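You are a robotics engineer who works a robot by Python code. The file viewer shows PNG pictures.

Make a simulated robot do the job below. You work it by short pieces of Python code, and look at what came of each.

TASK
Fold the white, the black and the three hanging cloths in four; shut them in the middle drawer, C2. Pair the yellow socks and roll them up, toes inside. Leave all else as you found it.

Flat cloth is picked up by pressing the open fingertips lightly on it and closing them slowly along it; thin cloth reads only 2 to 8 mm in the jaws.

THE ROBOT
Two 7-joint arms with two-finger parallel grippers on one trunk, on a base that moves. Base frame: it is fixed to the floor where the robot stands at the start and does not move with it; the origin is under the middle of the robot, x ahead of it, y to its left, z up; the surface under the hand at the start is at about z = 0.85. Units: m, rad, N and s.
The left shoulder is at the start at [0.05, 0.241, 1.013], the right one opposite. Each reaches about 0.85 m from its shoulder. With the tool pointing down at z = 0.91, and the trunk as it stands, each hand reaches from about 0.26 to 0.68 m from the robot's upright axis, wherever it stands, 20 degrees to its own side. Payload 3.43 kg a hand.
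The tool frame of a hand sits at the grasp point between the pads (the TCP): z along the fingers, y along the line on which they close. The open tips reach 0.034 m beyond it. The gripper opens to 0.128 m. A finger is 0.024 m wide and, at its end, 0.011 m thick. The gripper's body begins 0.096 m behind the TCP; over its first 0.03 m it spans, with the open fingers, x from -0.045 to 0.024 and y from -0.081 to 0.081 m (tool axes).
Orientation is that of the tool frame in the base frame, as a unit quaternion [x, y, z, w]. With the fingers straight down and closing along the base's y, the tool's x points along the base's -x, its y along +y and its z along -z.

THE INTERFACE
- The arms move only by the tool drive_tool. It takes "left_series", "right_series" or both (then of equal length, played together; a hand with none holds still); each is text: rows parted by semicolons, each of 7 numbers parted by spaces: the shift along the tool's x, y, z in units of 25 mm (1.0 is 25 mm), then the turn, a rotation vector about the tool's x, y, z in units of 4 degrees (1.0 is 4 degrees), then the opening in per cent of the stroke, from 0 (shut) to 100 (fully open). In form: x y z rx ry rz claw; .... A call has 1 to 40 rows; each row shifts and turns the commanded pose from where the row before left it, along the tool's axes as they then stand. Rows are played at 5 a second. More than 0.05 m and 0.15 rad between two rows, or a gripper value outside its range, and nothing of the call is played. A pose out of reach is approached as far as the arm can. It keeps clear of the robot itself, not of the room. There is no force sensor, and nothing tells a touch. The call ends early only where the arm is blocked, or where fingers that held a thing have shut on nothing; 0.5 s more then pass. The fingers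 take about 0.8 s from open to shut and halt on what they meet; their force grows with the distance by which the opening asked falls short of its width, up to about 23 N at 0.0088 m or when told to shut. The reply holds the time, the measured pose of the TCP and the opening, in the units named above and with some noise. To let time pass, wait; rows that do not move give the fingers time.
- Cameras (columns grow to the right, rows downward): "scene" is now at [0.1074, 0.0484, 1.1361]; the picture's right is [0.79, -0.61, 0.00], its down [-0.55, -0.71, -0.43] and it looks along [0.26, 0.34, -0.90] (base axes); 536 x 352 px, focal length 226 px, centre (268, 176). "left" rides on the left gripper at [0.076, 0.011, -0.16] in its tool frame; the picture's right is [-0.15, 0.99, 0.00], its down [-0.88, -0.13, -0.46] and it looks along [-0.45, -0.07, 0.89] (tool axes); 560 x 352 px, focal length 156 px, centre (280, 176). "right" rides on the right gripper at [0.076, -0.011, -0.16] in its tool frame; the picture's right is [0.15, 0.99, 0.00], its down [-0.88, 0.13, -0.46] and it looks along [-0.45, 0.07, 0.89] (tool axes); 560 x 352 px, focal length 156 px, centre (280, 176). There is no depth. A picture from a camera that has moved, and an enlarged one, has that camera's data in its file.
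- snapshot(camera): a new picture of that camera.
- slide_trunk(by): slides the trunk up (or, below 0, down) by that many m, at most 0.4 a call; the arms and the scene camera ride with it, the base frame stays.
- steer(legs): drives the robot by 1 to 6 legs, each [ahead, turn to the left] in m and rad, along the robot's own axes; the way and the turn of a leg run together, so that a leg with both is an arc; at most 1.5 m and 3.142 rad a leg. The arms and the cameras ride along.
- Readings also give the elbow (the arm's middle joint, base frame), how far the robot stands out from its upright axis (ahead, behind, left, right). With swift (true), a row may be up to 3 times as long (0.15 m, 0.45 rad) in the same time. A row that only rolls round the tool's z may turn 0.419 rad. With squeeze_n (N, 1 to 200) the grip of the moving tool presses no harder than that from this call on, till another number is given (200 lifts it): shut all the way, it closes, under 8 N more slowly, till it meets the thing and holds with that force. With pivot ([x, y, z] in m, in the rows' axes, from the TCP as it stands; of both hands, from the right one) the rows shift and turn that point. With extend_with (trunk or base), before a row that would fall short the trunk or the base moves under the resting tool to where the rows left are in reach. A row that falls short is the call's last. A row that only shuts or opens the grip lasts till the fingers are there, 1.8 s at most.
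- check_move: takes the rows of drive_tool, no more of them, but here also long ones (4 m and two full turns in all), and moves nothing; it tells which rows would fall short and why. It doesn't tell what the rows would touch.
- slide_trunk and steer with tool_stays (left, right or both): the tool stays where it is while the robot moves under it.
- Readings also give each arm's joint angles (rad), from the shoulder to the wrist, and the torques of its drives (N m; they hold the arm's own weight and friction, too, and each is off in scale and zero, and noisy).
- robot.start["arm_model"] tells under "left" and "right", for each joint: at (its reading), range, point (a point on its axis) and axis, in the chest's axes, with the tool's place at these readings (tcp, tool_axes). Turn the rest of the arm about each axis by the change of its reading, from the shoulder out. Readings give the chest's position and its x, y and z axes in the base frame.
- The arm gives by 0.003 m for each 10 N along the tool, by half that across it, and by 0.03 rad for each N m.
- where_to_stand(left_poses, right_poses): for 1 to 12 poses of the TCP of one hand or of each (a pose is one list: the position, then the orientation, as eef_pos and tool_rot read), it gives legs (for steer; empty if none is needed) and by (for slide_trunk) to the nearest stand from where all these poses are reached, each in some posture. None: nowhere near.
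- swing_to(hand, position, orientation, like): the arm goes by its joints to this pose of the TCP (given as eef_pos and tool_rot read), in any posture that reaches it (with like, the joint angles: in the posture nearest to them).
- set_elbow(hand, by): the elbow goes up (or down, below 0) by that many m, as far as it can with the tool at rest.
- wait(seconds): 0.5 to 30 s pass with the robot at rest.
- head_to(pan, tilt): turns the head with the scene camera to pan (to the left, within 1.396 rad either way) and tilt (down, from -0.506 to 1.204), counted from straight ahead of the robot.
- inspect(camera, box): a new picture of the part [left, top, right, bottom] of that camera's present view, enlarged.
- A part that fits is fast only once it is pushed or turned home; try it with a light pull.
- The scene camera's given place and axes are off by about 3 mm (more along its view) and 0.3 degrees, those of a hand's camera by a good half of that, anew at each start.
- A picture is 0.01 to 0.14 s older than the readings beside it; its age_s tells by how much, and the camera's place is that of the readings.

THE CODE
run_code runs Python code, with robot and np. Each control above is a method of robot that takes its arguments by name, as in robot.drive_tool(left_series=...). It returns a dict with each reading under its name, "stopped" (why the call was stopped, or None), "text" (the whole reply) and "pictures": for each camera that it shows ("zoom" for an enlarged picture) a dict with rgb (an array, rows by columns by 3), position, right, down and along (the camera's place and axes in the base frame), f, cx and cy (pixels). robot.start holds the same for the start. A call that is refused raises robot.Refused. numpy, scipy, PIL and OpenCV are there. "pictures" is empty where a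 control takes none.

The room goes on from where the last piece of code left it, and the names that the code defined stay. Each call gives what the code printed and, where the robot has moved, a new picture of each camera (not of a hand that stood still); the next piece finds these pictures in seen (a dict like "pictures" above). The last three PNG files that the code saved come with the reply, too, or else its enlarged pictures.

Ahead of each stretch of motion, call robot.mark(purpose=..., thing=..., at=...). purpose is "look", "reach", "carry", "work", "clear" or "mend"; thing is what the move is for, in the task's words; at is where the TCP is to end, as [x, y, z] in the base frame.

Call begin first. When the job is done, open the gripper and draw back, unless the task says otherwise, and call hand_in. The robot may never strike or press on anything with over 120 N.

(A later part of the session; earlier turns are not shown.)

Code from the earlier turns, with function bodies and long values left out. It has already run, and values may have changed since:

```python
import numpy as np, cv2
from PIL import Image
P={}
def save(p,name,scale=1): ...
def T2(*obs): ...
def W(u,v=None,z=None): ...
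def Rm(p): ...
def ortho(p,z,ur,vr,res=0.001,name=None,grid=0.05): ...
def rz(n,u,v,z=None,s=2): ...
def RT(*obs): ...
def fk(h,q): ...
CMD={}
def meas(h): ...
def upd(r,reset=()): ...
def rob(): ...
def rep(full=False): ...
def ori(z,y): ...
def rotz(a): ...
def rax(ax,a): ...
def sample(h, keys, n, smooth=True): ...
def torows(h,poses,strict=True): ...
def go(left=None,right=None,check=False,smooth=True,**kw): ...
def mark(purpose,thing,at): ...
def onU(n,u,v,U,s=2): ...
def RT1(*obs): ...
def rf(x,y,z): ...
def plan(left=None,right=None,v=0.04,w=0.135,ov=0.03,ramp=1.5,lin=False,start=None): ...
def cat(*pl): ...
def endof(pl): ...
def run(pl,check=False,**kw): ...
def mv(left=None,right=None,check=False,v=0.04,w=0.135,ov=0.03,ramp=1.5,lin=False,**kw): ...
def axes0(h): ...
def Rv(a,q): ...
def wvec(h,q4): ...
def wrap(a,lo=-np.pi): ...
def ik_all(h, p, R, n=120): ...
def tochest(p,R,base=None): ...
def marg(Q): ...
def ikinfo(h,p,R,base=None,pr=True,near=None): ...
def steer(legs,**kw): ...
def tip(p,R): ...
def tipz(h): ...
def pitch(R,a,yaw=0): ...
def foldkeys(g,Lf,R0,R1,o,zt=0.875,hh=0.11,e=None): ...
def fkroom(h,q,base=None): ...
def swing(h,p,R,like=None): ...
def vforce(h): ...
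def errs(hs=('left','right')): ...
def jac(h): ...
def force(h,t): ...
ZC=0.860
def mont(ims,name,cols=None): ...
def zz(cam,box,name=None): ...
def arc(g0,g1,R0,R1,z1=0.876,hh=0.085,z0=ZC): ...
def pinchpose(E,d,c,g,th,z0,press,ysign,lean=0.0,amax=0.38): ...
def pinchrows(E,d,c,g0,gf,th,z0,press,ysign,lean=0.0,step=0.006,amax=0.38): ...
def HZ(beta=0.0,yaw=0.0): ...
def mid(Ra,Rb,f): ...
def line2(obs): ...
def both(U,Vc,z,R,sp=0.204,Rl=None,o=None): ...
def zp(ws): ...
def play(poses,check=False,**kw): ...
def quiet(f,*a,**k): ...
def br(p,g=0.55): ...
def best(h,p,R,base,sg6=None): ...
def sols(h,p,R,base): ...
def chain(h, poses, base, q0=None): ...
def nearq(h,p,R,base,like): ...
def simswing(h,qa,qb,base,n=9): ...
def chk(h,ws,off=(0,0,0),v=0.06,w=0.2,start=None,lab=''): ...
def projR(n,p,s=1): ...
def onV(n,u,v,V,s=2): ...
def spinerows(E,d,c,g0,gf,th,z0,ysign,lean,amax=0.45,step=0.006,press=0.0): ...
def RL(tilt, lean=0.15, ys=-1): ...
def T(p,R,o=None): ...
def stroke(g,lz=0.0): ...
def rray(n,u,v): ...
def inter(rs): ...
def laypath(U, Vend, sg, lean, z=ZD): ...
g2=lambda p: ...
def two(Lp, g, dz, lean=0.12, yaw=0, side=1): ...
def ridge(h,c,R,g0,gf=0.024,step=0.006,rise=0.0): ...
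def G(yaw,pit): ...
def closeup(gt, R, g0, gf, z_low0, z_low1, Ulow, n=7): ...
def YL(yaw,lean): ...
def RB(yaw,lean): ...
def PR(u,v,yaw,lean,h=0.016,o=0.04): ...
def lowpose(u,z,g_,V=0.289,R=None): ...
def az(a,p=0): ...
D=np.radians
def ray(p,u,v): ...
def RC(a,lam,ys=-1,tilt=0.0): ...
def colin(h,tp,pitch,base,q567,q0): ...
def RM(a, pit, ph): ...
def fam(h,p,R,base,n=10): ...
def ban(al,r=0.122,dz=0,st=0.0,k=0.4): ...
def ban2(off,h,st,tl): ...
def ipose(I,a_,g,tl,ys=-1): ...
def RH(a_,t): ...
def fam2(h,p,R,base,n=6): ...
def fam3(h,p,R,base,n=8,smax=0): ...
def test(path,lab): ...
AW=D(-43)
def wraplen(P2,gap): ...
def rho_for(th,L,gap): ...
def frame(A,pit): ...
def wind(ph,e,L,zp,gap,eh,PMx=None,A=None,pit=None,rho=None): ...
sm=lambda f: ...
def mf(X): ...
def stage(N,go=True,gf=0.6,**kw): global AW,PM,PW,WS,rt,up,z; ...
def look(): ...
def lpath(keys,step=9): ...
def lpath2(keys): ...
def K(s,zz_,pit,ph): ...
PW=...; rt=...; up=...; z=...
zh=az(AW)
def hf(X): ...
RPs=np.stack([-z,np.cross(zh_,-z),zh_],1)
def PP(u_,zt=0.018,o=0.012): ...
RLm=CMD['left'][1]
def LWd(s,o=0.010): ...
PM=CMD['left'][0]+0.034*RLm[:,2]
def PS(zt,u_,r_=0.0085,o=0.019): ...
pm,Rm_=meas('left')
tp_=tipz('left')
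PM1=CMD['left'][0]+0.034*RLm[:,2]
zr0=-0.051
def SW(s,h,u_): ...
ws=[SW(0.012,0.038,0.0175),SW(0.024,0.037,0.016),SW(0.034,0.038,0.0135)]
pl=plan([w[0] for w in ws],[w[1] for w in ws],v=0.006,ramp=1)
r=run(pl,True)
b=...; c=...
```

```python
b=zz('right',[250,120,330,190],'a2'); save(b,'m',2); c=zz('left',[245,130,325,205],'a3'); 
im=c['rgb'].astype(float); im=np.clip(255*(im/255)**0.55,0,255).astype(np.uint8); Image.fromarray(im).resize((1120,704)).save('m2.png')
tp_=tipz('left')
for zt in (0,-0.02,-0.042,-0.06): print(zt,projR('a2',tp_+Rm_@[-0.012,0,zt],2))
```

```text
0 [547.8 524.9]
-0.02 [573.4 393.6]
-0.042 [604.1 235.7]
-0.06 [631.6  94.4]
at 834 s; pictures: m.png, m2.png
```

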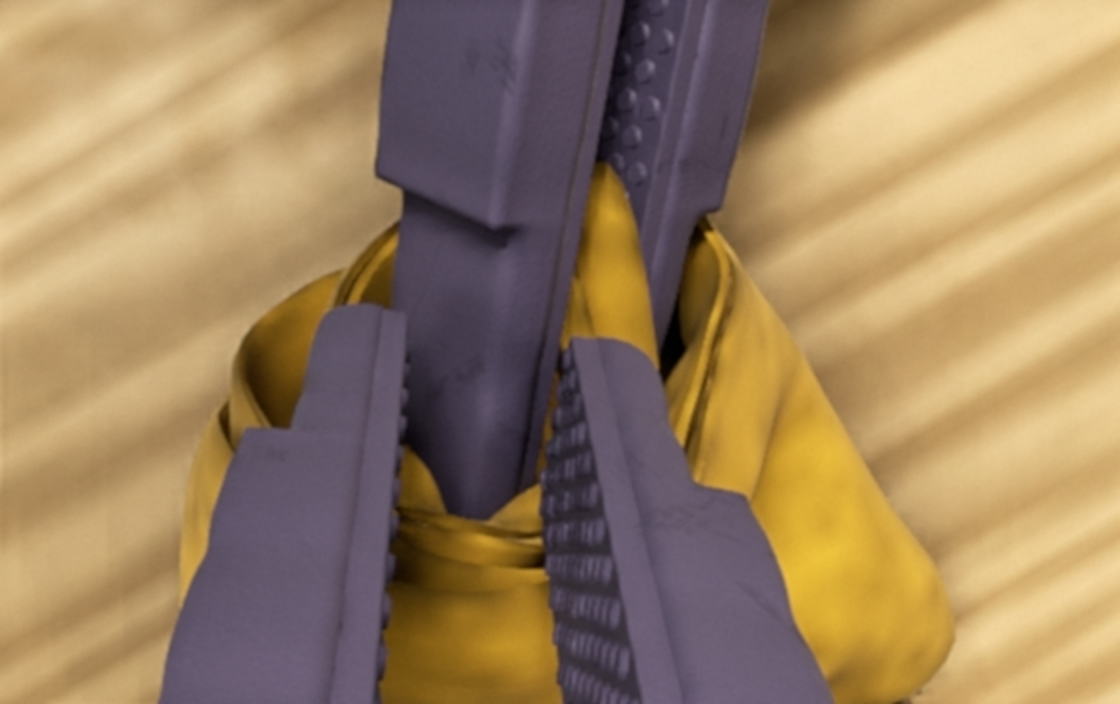

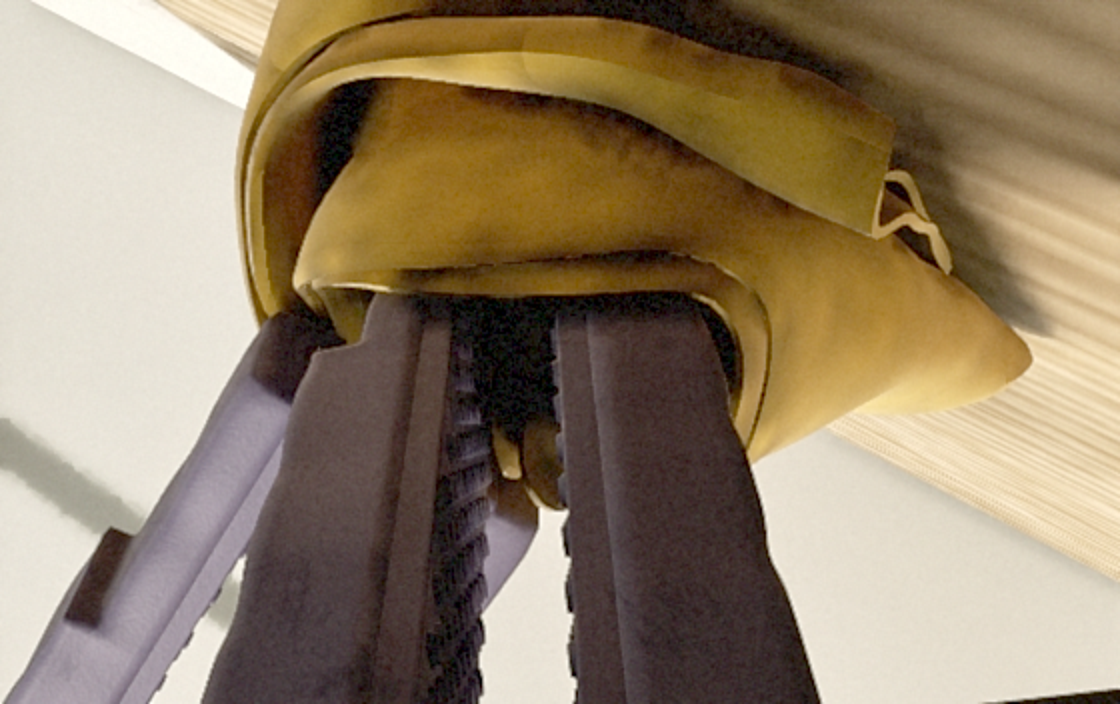

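```python
def SW(s,h,u_,r_=0.0095,o=0.019):
    t_=PM1-s*np.cos(PW)*zh; t_[2]=ZC+h
    return T(t_,RLm,o),T(t_+(zr0+s)*z+r_*rt+u_*up,RPs,0.019)
a_=SW(0.034,0.038,0.0205)
run({'left':[(a_[0][0],a_[0][1],0.010),a_[0],a_[0],a_[0]],'right':[a_[1]]*4})
ws=[SW(0.05,0.039,0.02),SW(0.066,0.04,0.018)]
pl=plan([w[0] for w in ws],[w[1] for w in ws],v=0.006,ramp=1); r=run(pl,True)
if 'every' in r['text']:
    run(pl); errs()
    a=zz('scene',[240,185,340,265],'a1'); save(a,'m',2); c=zz('left',[225,105,355,205],'a3'); b=zz('right',[235,110,345,200],'a2'); mont([b['rgb'],c['rgb']],'m2',2)
```

```text
6 rows: every row is in reach
   left tip [0.4707 0.2112 0.8999] err [ 0.2 -0.3  0.1] rot [ 0.004  0.003 -0.003] gap 0.019 tau [6.74, 2.97, 5.44, 3.06, -0.21, 0.7, -0.05]
   right tip [0.4812 0.1911 0.9124] err [ 0.1 -0.3  1. ] rot [ 0.    -0.005 -0.   ] gap 0.0192 tau [14.92, -1.39, 10.5, 1.03, 0.2, 0.01, -0.07]
at 837 s; pictures: scene, right, left, m.png, m2.png
```

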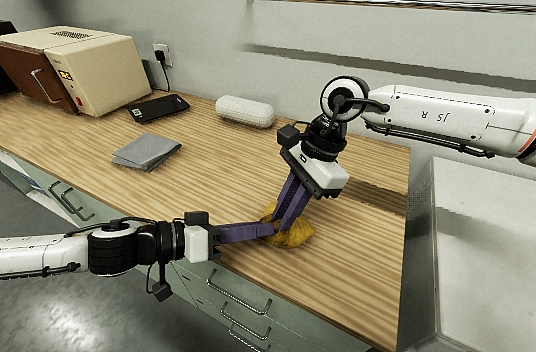

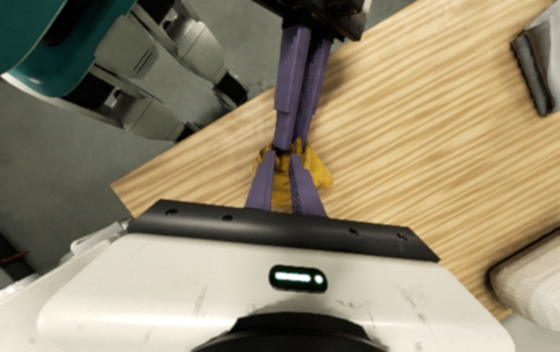

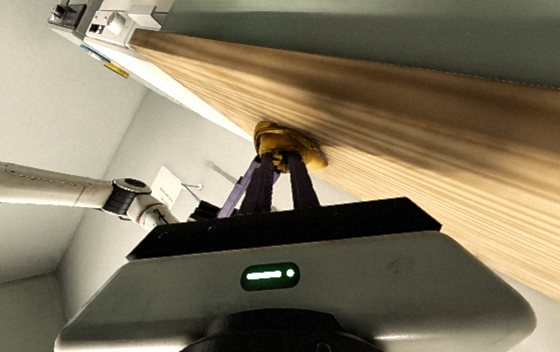

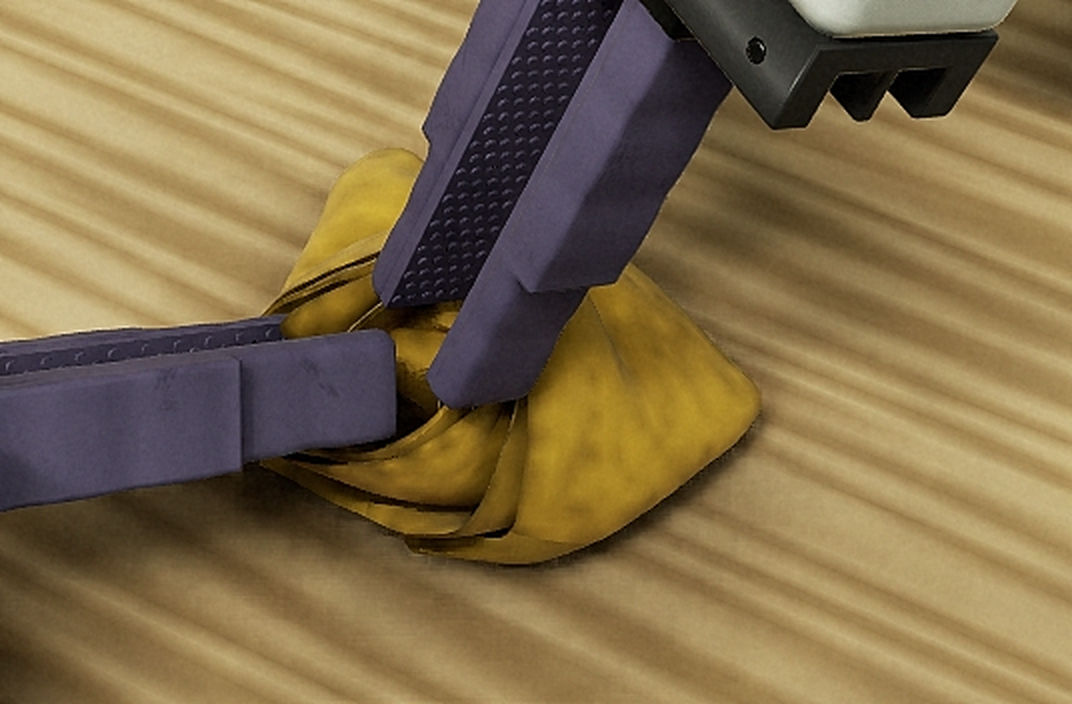

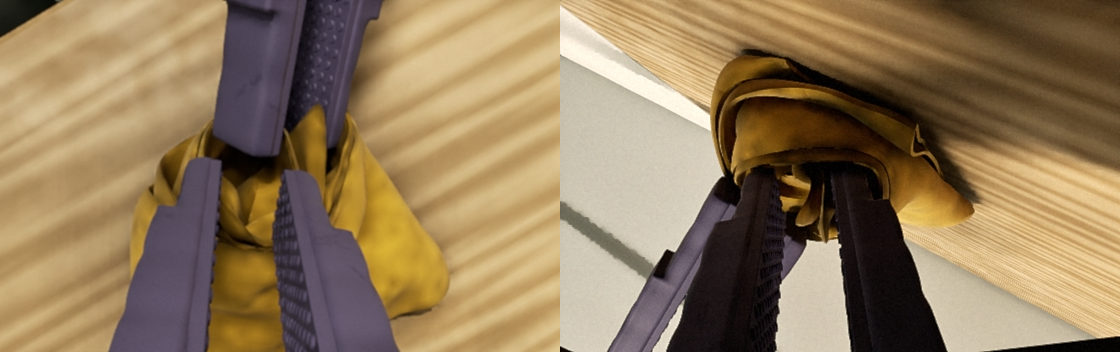

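```python
t_=tipz('left'); t_=CMD['left'][0]+0.034*RLm[:,2]
pl=plan([T(t_-0.025*zh,RLm,0.019),T(t_-0.05*zh+[0,0,0.008],RLm,0.019)],None,v=0.008,ramp=1); r=run(pl,True)
if 'every' in r['text']:
    mark('clear','yellow socks',pl['left'][-1][0]); run(pl); errs()
    a=zz('scene',[240,185,340,265],'a1'); save(a,'m',2); c=zz('left',[225,105,355,205],'a3'); b=zz('right',[235,110,345,200],'a2'); mont([b['rgb'],c['rgb']],'m2',2)
```

```text
8 rows: every row is in reach
   left tip [0.4312 0.2429 0.9074] err [ 0.1  0.6 -0.4] rot [ 0.006  0.003 -0.002] gap 0.019 tau [5.53, 2.84, 4.81, 2.91, -0.02, 0.96, -0.07]
   right tip [0.4812 0.1911 0.9125] err [ 0.1 -0.3  1.1] rot [ 0.    -0.005 -0.   ] gap 0.0192 tau [15.79, -1.18, 10.35, 0.89, 0.24, -0.04, -0.17]
at 839 s; pictures: scene, left, m.png, m2.png
```

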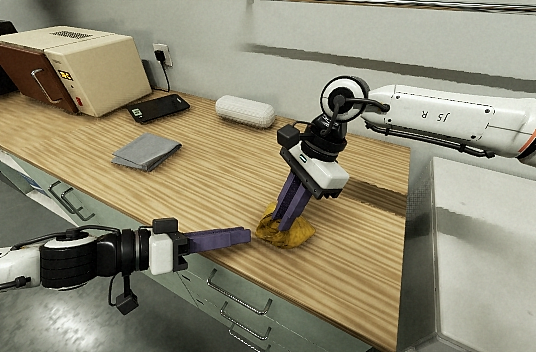

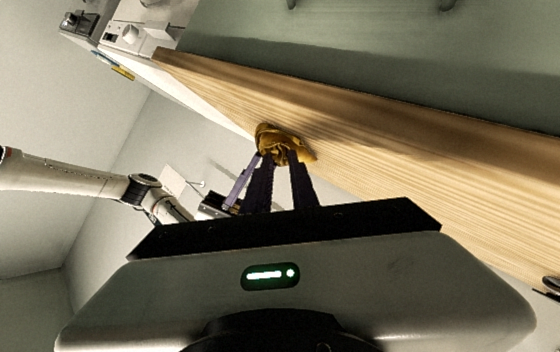

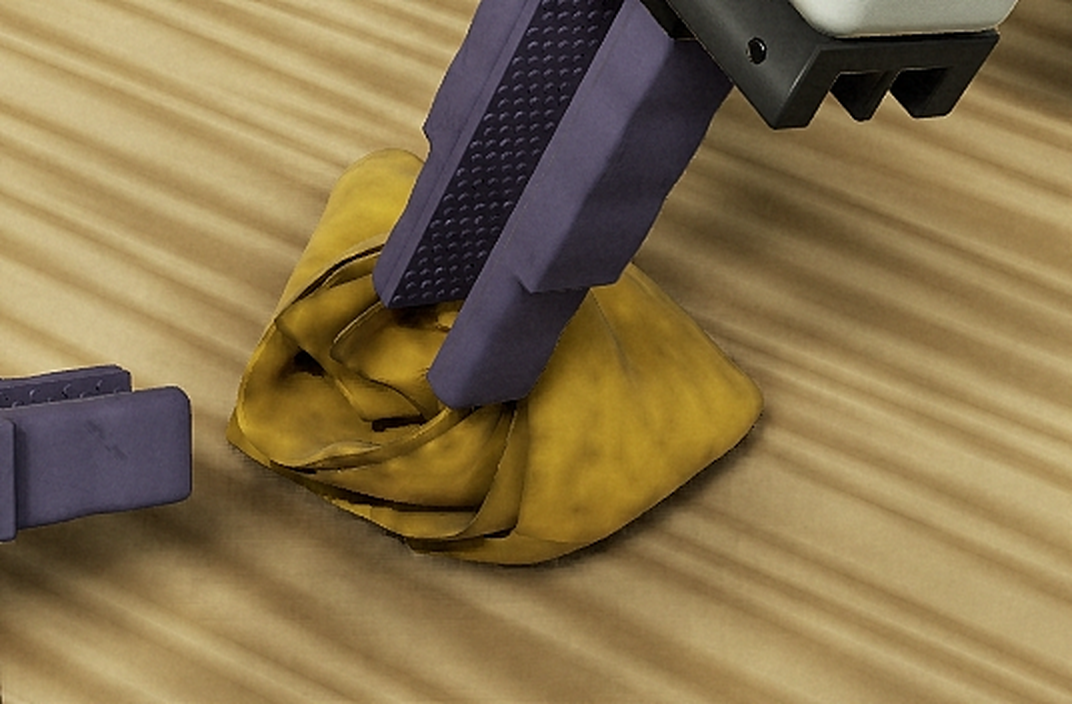

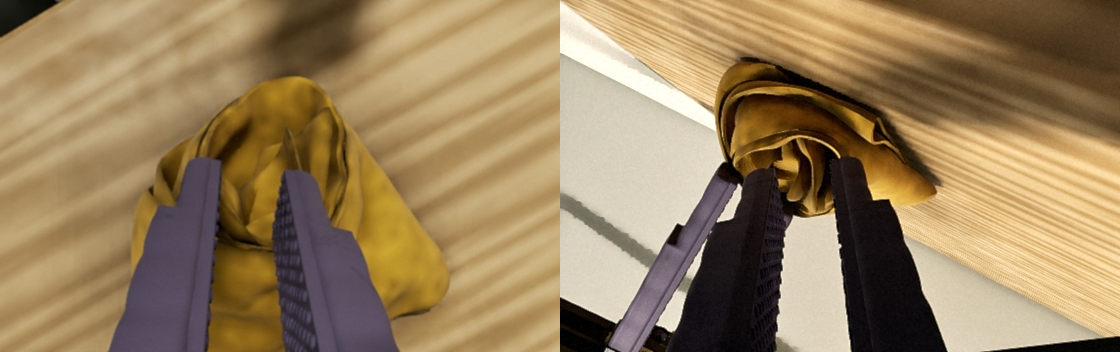

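```python
pR,RR=CMD['right']; tR=pR+0.034*RR[:,2]
pl=plan(None,[T(tR+[0,0,0.02]-0.004*zh,RR,0.019),T(tR+[0,0,0.065]+0.05*zh,RR,0.019)],v=0.012); r=run(pl,True)
if 'every' in r['text']:
    mark('clear','yellow socks',pl['right'][-1][0]); run(pl)
    a=zz('scene',[245,190,335,260],'a1'); save(a,'m',2); c=zz('left',[235,110,335,185],'a3'); save(c,'m3',2); b=zz('right',[215,70,355,180],'a2'); save(b,'m2',2)
```

```text
10 rows: every row is in reach
at 841 s; pictures: scene, right, m.png, m3.png, m2.png
```

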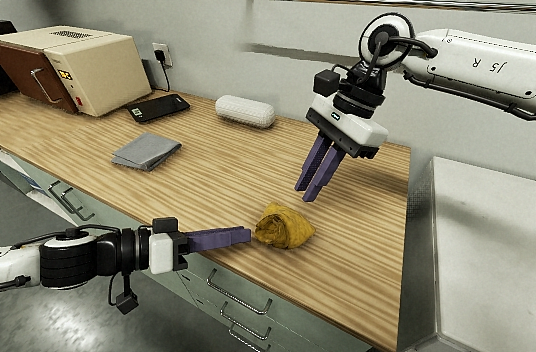

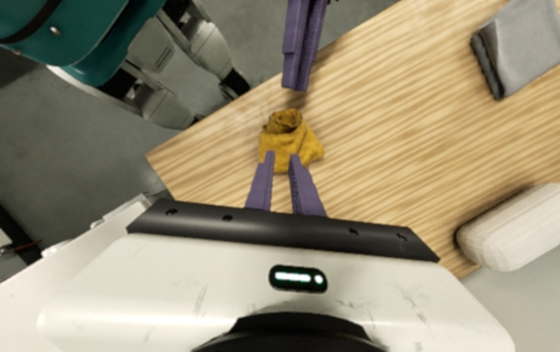

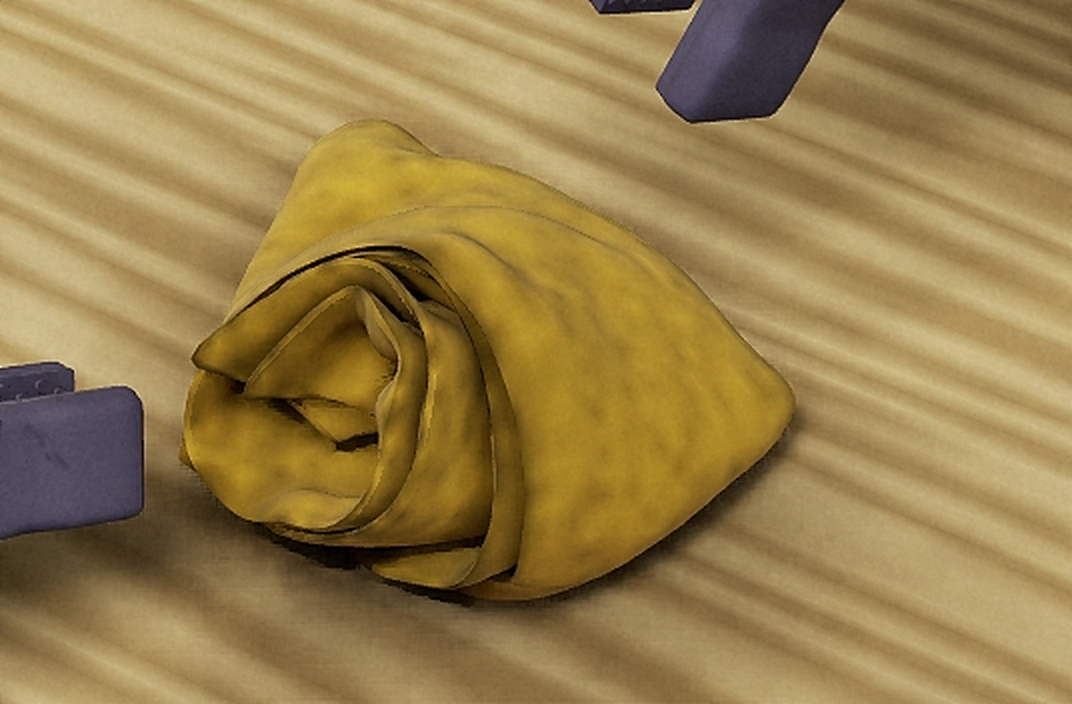

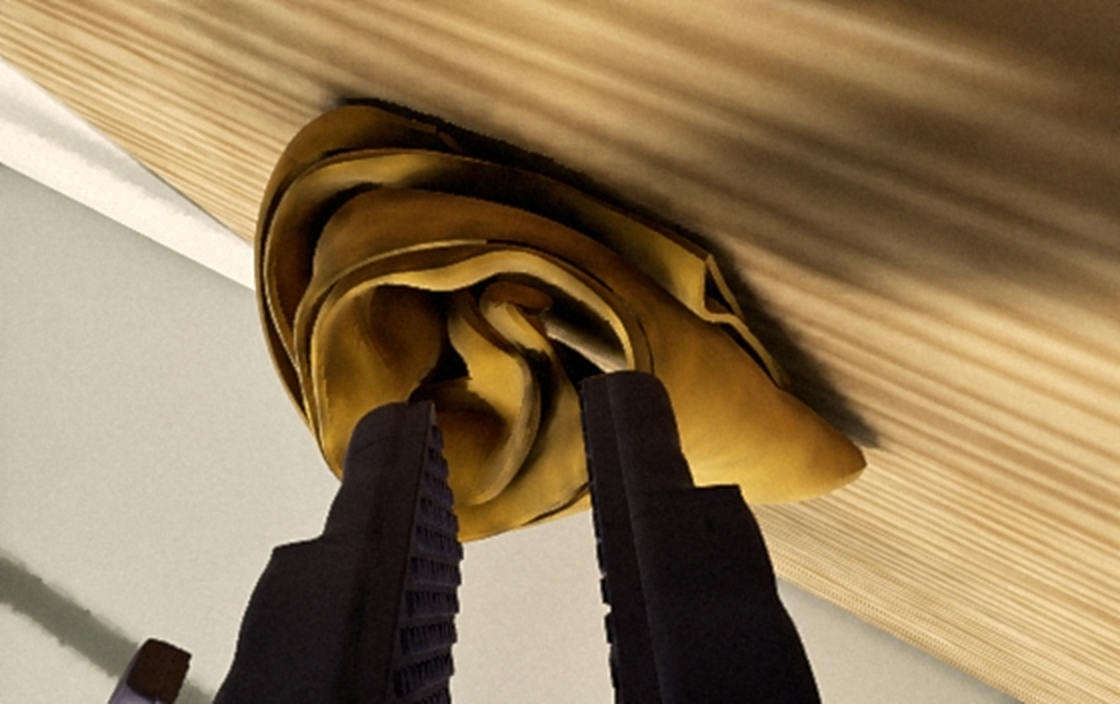

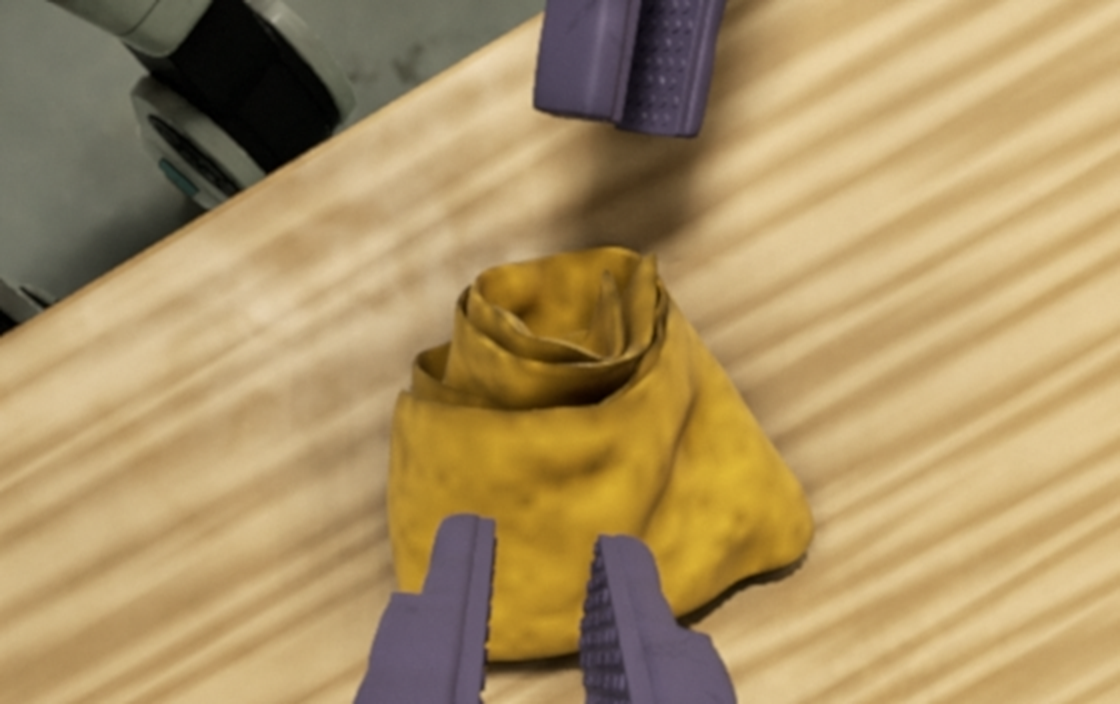

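```python
C0=np.array([0.50,0.18,ZC])
def hf(X): v=np.array(X)-C0; return np.round([v@zh,v@rt,v[2]],3)
for n_,obs in (('toe corner 1',[('a1',195,358,2),('a2',652,255,2)]),('toe corner 2',[('a1',245,395,2),('a2',608,272,2)]),('left ear',[('a1',360,122,2),('a2',812,540,2),('a3',866,463,2)]),('core top',[('a1',355,287,2),('a2',603,358,2)]),('outer top',[('a1',405,248,2),('a2',600,403,2)]),('mouth bottom',[('a1',250,518,2),('a2',520,262,2)]),('outer right',[('a1',515,570,2),('a2',400,392,2)]),('inner cuff',[('a1',180,455,2),('a3',708,260,2)]),('outer cuff',[('a1',420,592,2),('a3',440,130,2)])):
    X,e_=RT1(*obs); print(n_,X.round(3),e_,'along,right,height',hf(X))
print('right ear',hf(rz('a1',795,405,ZC+0.012,2)),'far edge',hf(rz('a2',530,660,ZC+0.006,2)))
```

```text
toe corner 1 [0.464 0.237 0.894] [0.0019 0.0019] along,right,height [-0.064 -0.023  0.034]
toe corner 2 [0.461 0.224 0.892] [0.0023 0.0023] along,right,height [-0.058 -0.011  0.032]
left ear [0.562 0.248 0.862] [0.0045 0.0031 0.0019] along,right,height [ 0.007 -0.092  0.002]
core top [0.483 0.208 0.913] [0.0012 0.0012] along,right,height [-0.03  -0.012  0.053]
outer top [0.493 0.201 0.918] [0.0009 0.0009] along,right,height [-0.018 -0.012  0.058]
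mouth bottom [0.443 0.21  0.878] [0.0011 0.0011] along,right,height [-0.063  0.011  0.018]
outer right [0.458 0.158 0.876] [0.0012 0.0012] along,right,height [-0.02   0.043  0.016]
inner cuff [0.46  0.239 0.861] [0.0013 0.0013] along,right,height [-0.068 -0.022  0.001]
outer cuff [0.458 0.18  0.857] [0.0042 0.0042] along,right,height [-0.033  0.026 -0.003]
right ear [0.058 0.033 0.012] far edge [ 0.054 -0.008  0.006]
at 841 s; pictures: none, as the robot has not moved
```

```python
def HP(a_,r_,h): return C0+a_*zh+r_*rt+[0,0,h]
RLp=RM(AW,0.45,D(400))
Lw=[T(HP(-0.088,-0.007,0.034),mid(RLm,RLp,0.6),0.008),T(HP(-0.076,-0.007,0.025),RLp,0.0)]
Rw=[T(HP(0.05,0.002,0.05),RPs,0.015),T(HP(0.043,0.002,0.012),RPs,0.015)]
pl=plan(Lw,Rw,v=0.012); r=run(pl,True)
if 'every' in r['text']:
    mark('work','yellow socks',tip(HP(-0.04,-0.007,0.025),RLp)); run(pl); errs()
    a=zz('scene',[245,190,335,260],'a1'); save(a,'m',2); c=zz('left',[225,105,355,205],'a3'); b=zz('right',[215,70,365,190],'a2'); mont([b['rgb'],c['rgb']],'m2',2)
```

```text
11 rows: every row is in reach
   left tip [0.4445 0.2327 0.8846] err [ 0.2  0.5 -0.4] rot [-0.001  0.002 -0.002] gap 0.0 tau [6.29, 2.62, 5.21, 2.99, -0.22, 0.9, -0.04]
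   right tip [0.5322 0.1517 0.8723] err [-0.5 -0.2  0.3] rot [-0.002 -0.004  0.   ] gap 0.0124 tau [16.23, -1.8, 10.44, 1.48, 0.42, 0.12, -0.09]
at 844 s; pictures: scene, right, left, m.png, m2.png
```

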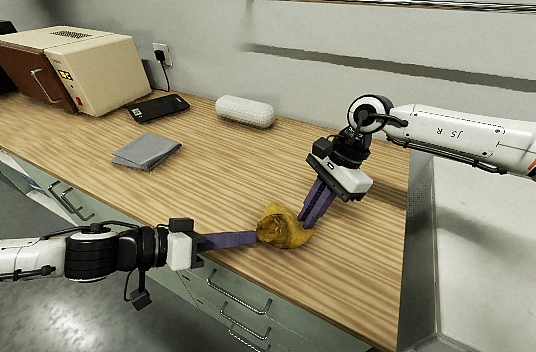

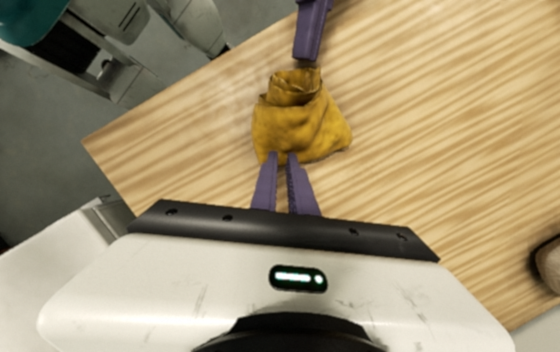

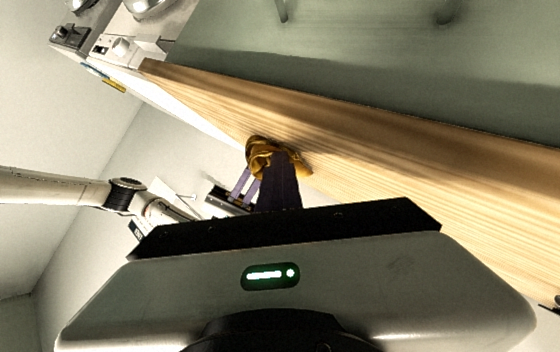

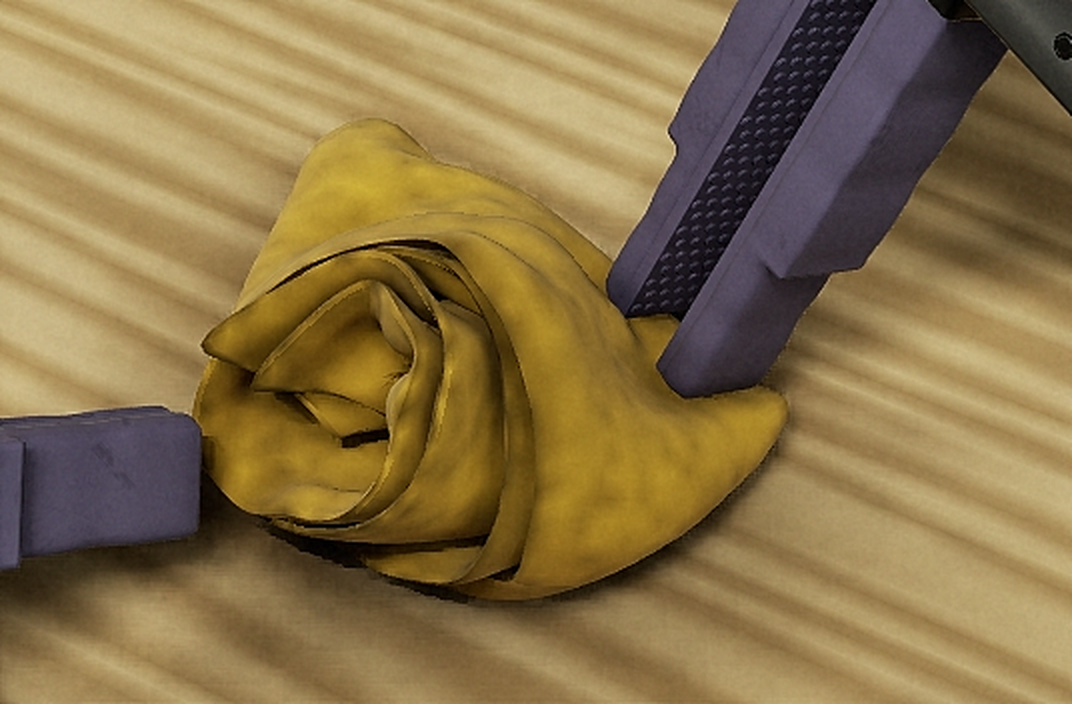

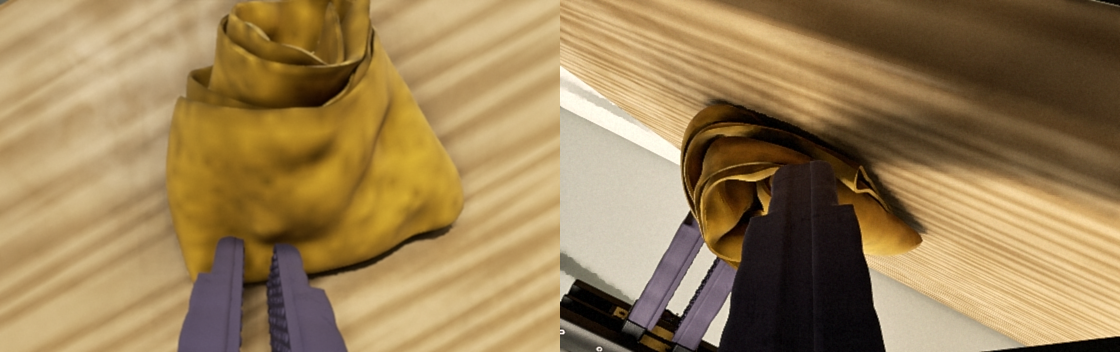

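```python
pl=plan([T(HP(-0.069,-0.007,0.025),RLp,0.0),T(HP(-0.04,-0.007,0.024),RLp,0.0)],[T(HP(0.042,0.002,0.0085),RPs,0.0125),T(HP(0.042,0.002,0.0085),RPs,0.0125)],v=0.005,ramp=1,lin=True); r=run(pl,True)
if 'every' in r['text']:
    run(pl); errs()
    a=zz('scene',[245,190,335,260],'a1'); save(a,'m',2); c=zz('left',[225,105,355,205],'a3'); b=zz('right',[205,55,375,185],'a2'); mont([b['rgb'],c['rgb']],'m2',2)
```

```text
9 rows: every row is in reach
   left tip [0.4733 0.2105 0.8845] err [0.6 0.4 0.5] rot [-0.001  0.002 -0.002] gap 0.0 tau [7.34, 1.23, 5.35, 2.47, -0.28, 0.71, -0.05]
   right tip [0.5318 0.1526 0.8697] err [-0.2  0.1  1.2] rot [-0.002 -0.004  0.   ] gap 0.0124 tau [16.24, -0.85, 10.36, 1.55, 0.39, -0.09, -0.14]
at 846 s; pictures: scene, left, m.png, m2.png
```

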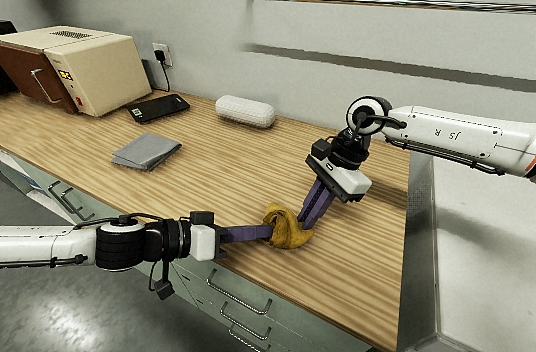

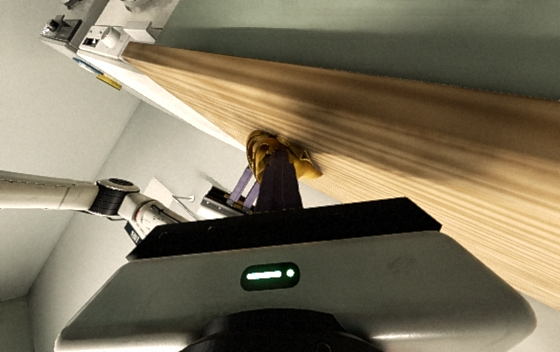

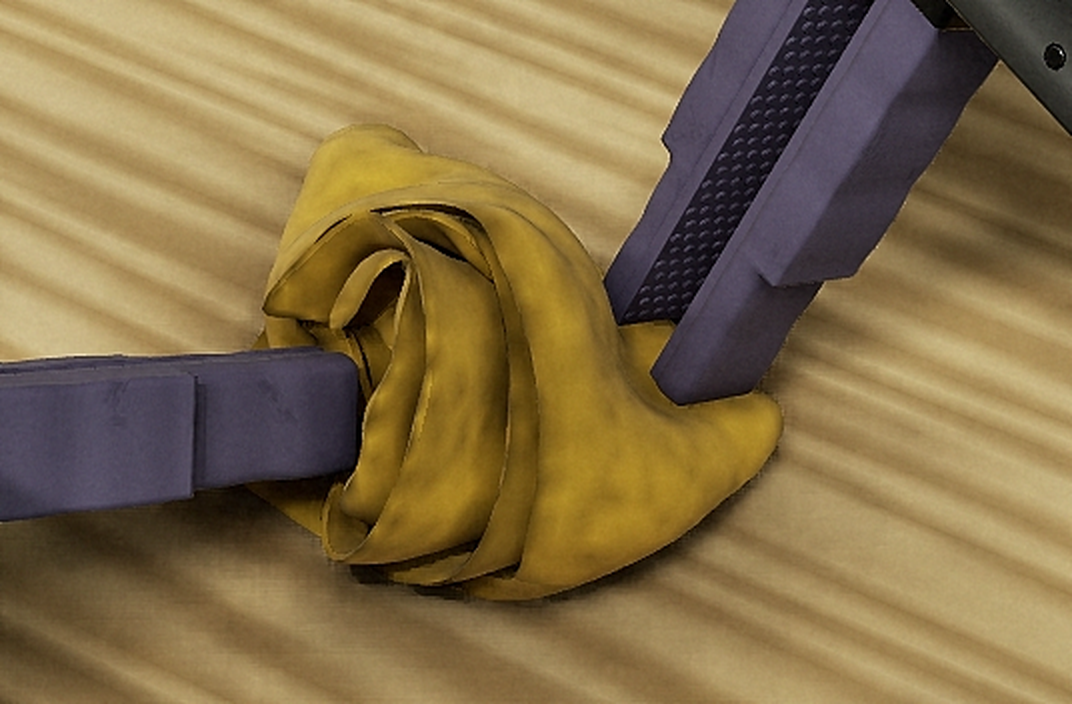

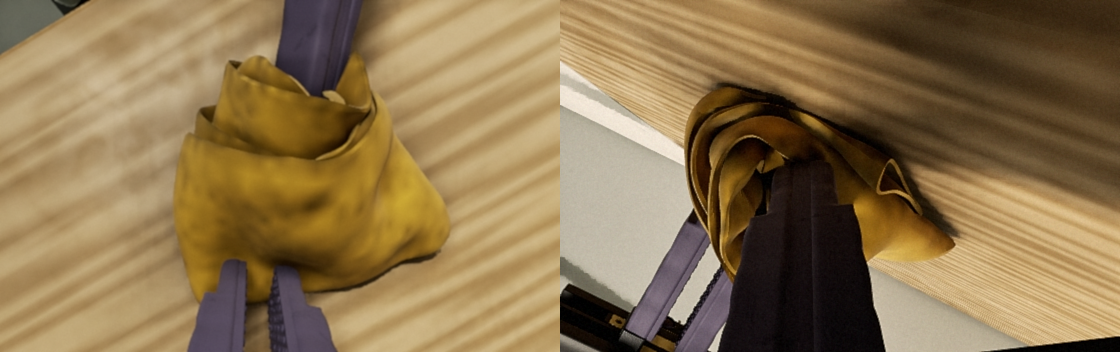

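```python
pl=plan([T(HP(-0.07,-0.007,0.026),RLp,0.0),T(HP(-0.10,-0.007,0.032),RLp,0.0),T(HP(-0.115,-0.007,0.04),RLp,0.0)],[T(HP(0.042,0.002,0.0085),RPs,0.0125),T(HP(0.046,0.002,0.022),RPs,0.0125),T(HP(0.07,0.002,0.085),RPs,0.02)],v=0.01); r=run(pl,True)
if 'every' in r['text']:
    mark('clear','yellow socks',pl['left'][-1][0]); run(pl)
    a=zz('scene',[245,190,335,260],'a1'); save(a,'m',2); c=zz('left',[235,110,335,185],'a3'); save(c,'m3',2); b=zz('right',[215,60,355,170],'a2'); save(b,'m2',2)
```

```text
15 rows: every row is in reach
at 850 s; pictures: scene, right, left, m.png, m3.png, m2.png
```

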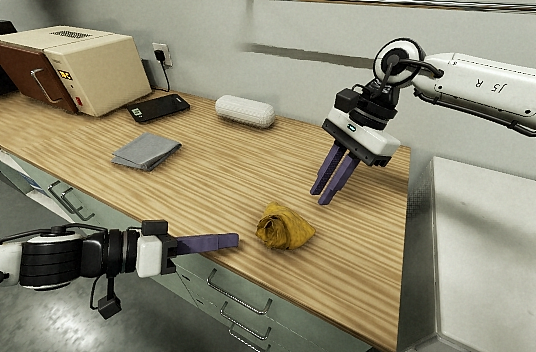

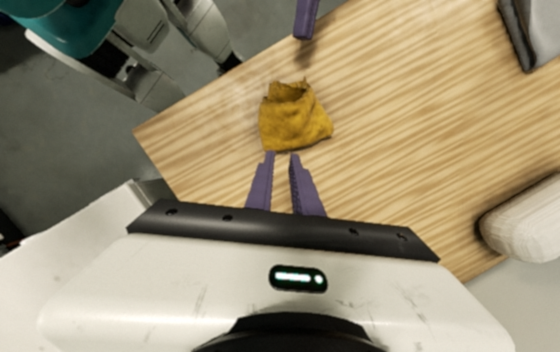

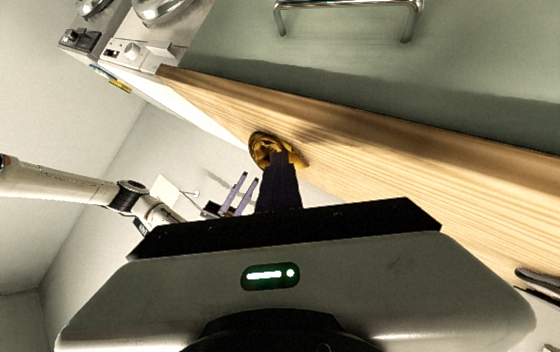

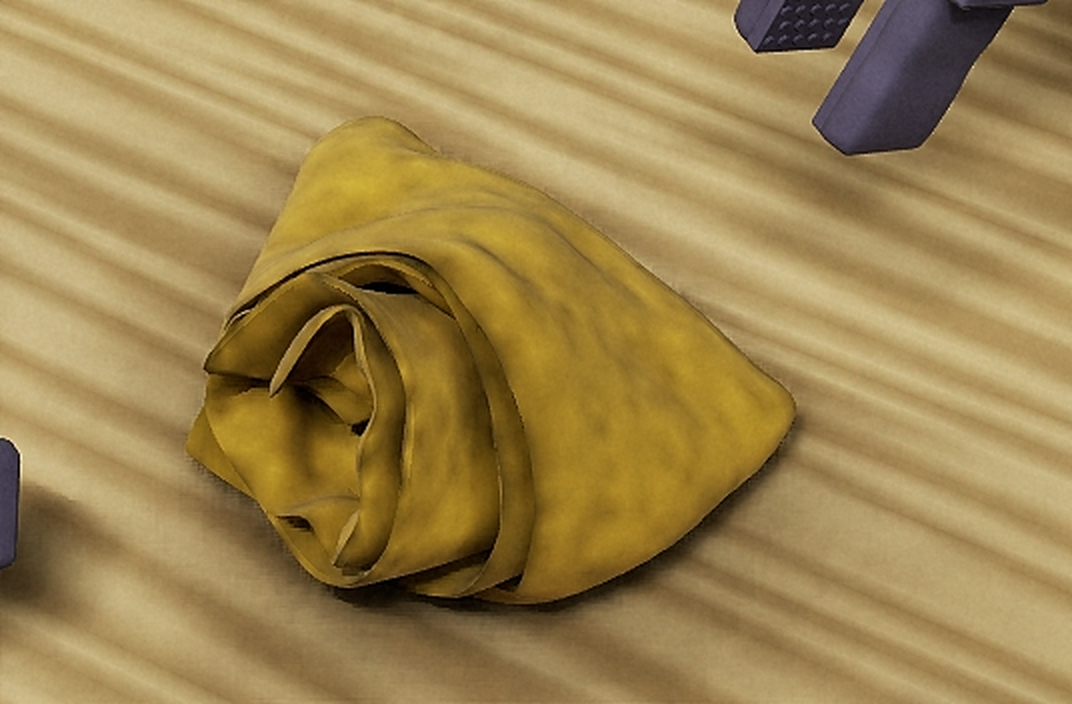

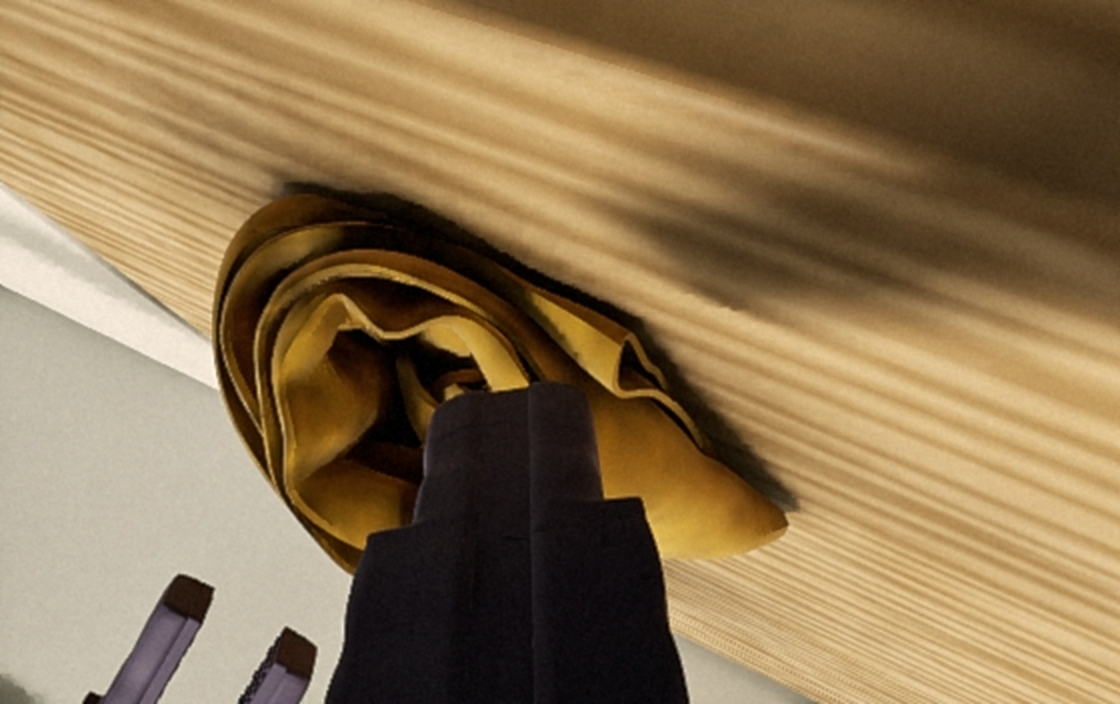

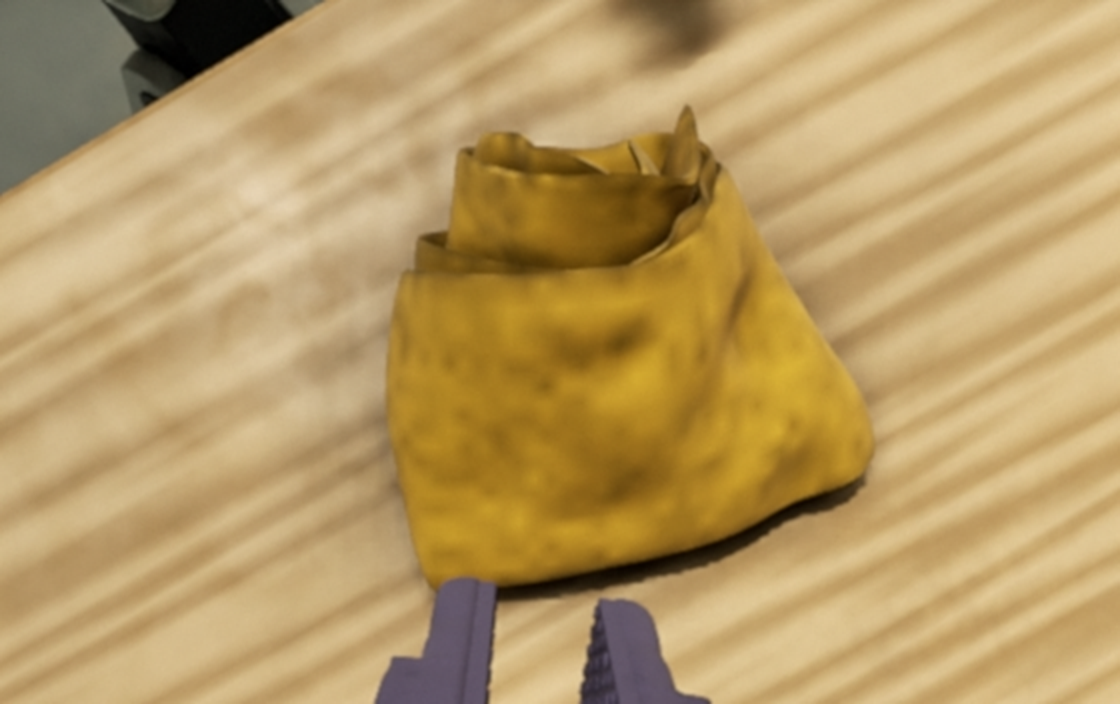

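```python
P['before']=P['a1']
pL,RL_=CMD['left']; pR,RR=CMD['right']
Lw=[(pL+[-0.005,0.02,0.05],RL_,0.04),(pL+[0.02,0.13,0.17],rotz(0.35)@RL_,0.09)]
Rw=[(pR+[0.0,-0.04,0.05],RR,0.05),(pR+[-0.06,-0.25,0.13],rotz(-0.3)@RR,0.09)]
pl=plan(Lw,Rw,v=0.035); r=run(pl,True)
if 'every' in r['text']:
    mark('clear','yellow socks',Lw[-1][0]); run(pl); rep()
    robot.wait(seconds=3)
    p=robot.snapshot(camera='scene')['pictures']['scene']; P['fin']=p; save(p,'fin',2)
    a=zz('scene',[245,190,335,260],'a1'); save(a,'m',2)
    print('change',np.abs(a['rgb'].astype(float)-P['before']['rgb']).mean())
```

```text
10 rows: every row is in reach
t 852.8 stopped None robot(U,V,hd) [0.0806 0.0248 0.369 ] chest z 1.1556 out [0.49, 0.28, 0.62, 0.6]
  left p [0.4102 0.4046 1.0856] err mm [ 0.7 -0.6  0.8] rot err [-0.001  0.003  0.005] gap 0.091 elbow [-0.077  0.551  1.142]
     q [2.115, 1.677, -1.953, 2.374, 1.592, -0.604, 0.763] tau [3.61, -4.92, 5.68, -0.54, -0.19, 1.42, -0.04]
  right p [ 0.5024 -0.122   1.1073] err mm [-1.2  0.2  0.6] rot err [ 0.004 -0.003  0.002] gap 0.091 elbow [ 0.409 -0.425  1.198]
     q [1.958, 1.292, -1.435, 1.943, -0.932, 1.801, -0.979] tau [7.96, -5.73, 8.23, -0.78, 0.31, -0.05, -0.11]
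change 11.373895790931705
at 856 s; pictures: scene, right, left, fin.png, m.png
```

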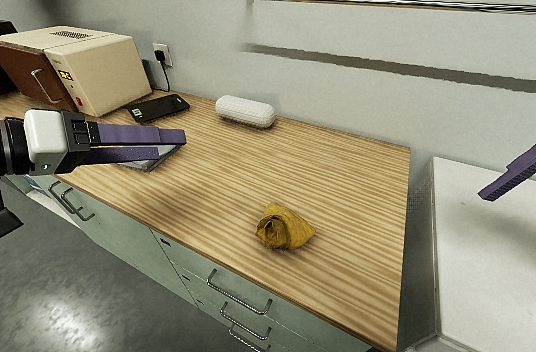

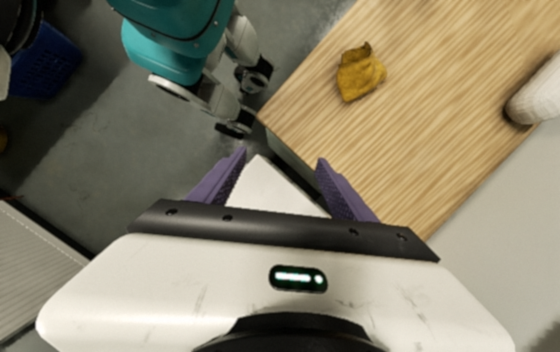

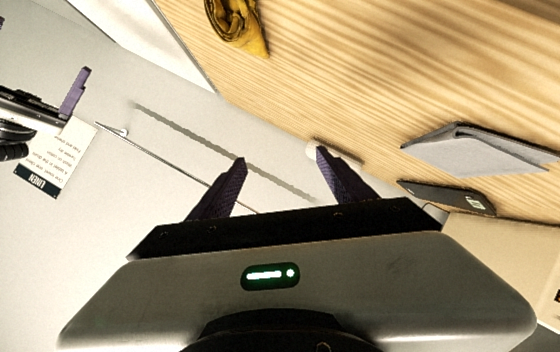

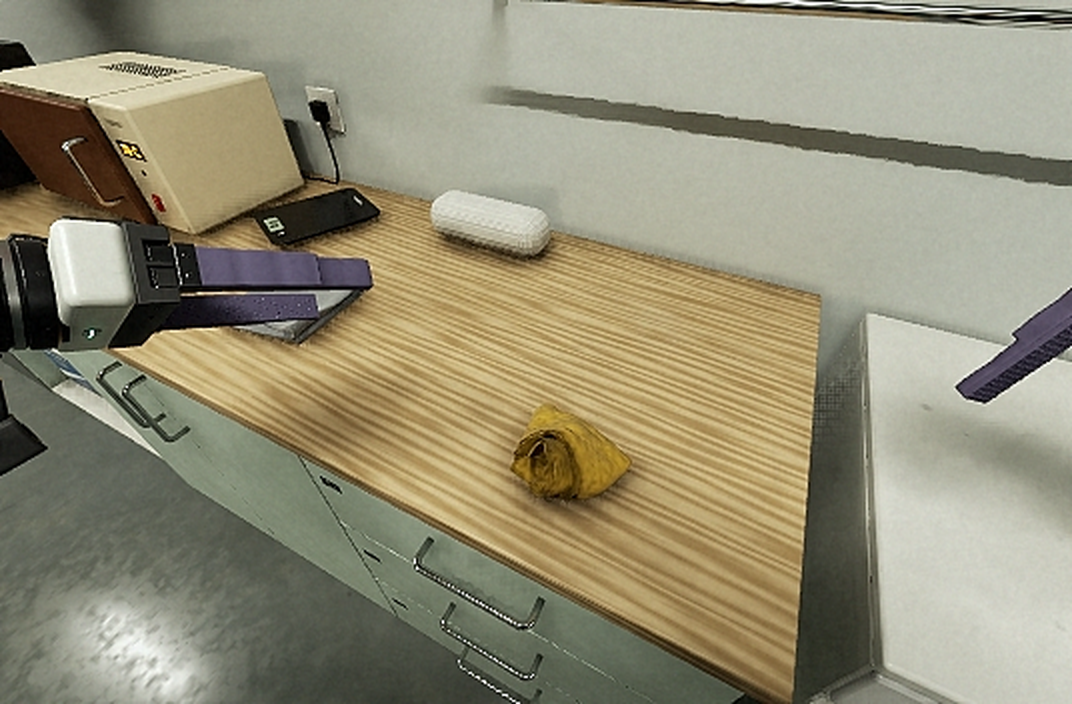

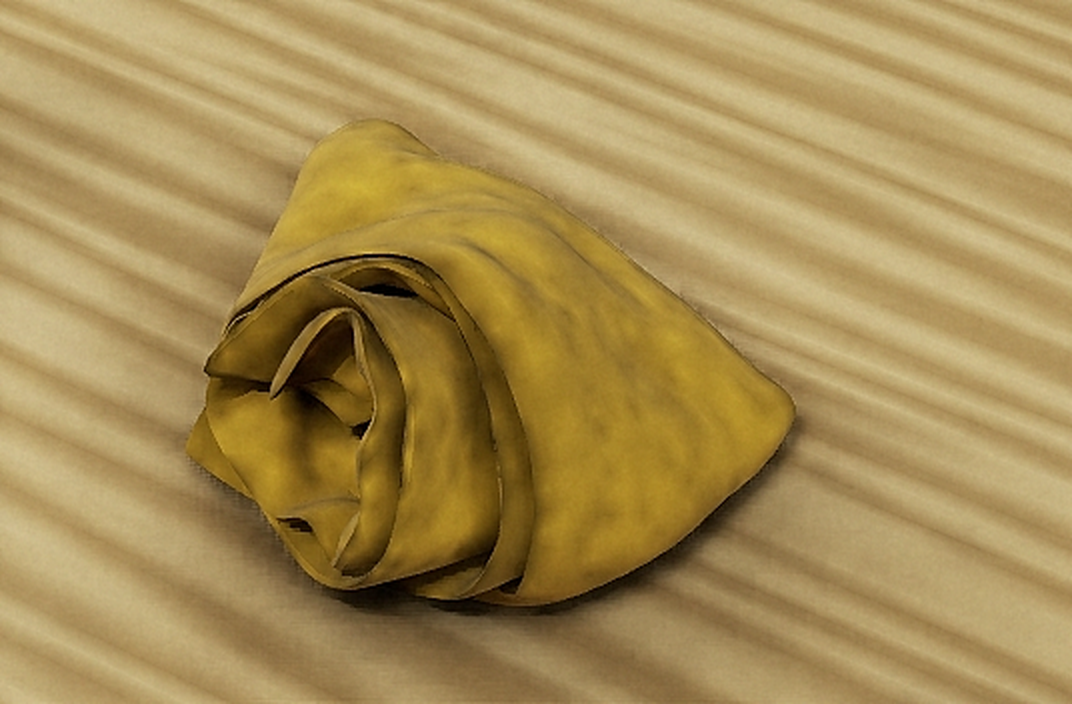

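```python
a=zz('scene',[135,215,335,350],'a1'); save(a,'m',2)
b=zz('left',[0,105,130,210],'a2'); im=Image.fromarray(b['rgb']).rotate(200,expand=False).resize((1120,704)); im.save('m2.png')
c=zz('left',[180,0,300,75],'a3'); save(c,'m3',2)
```

```text
at 856 s; pictures: m.png, m2.png, m3.png
```

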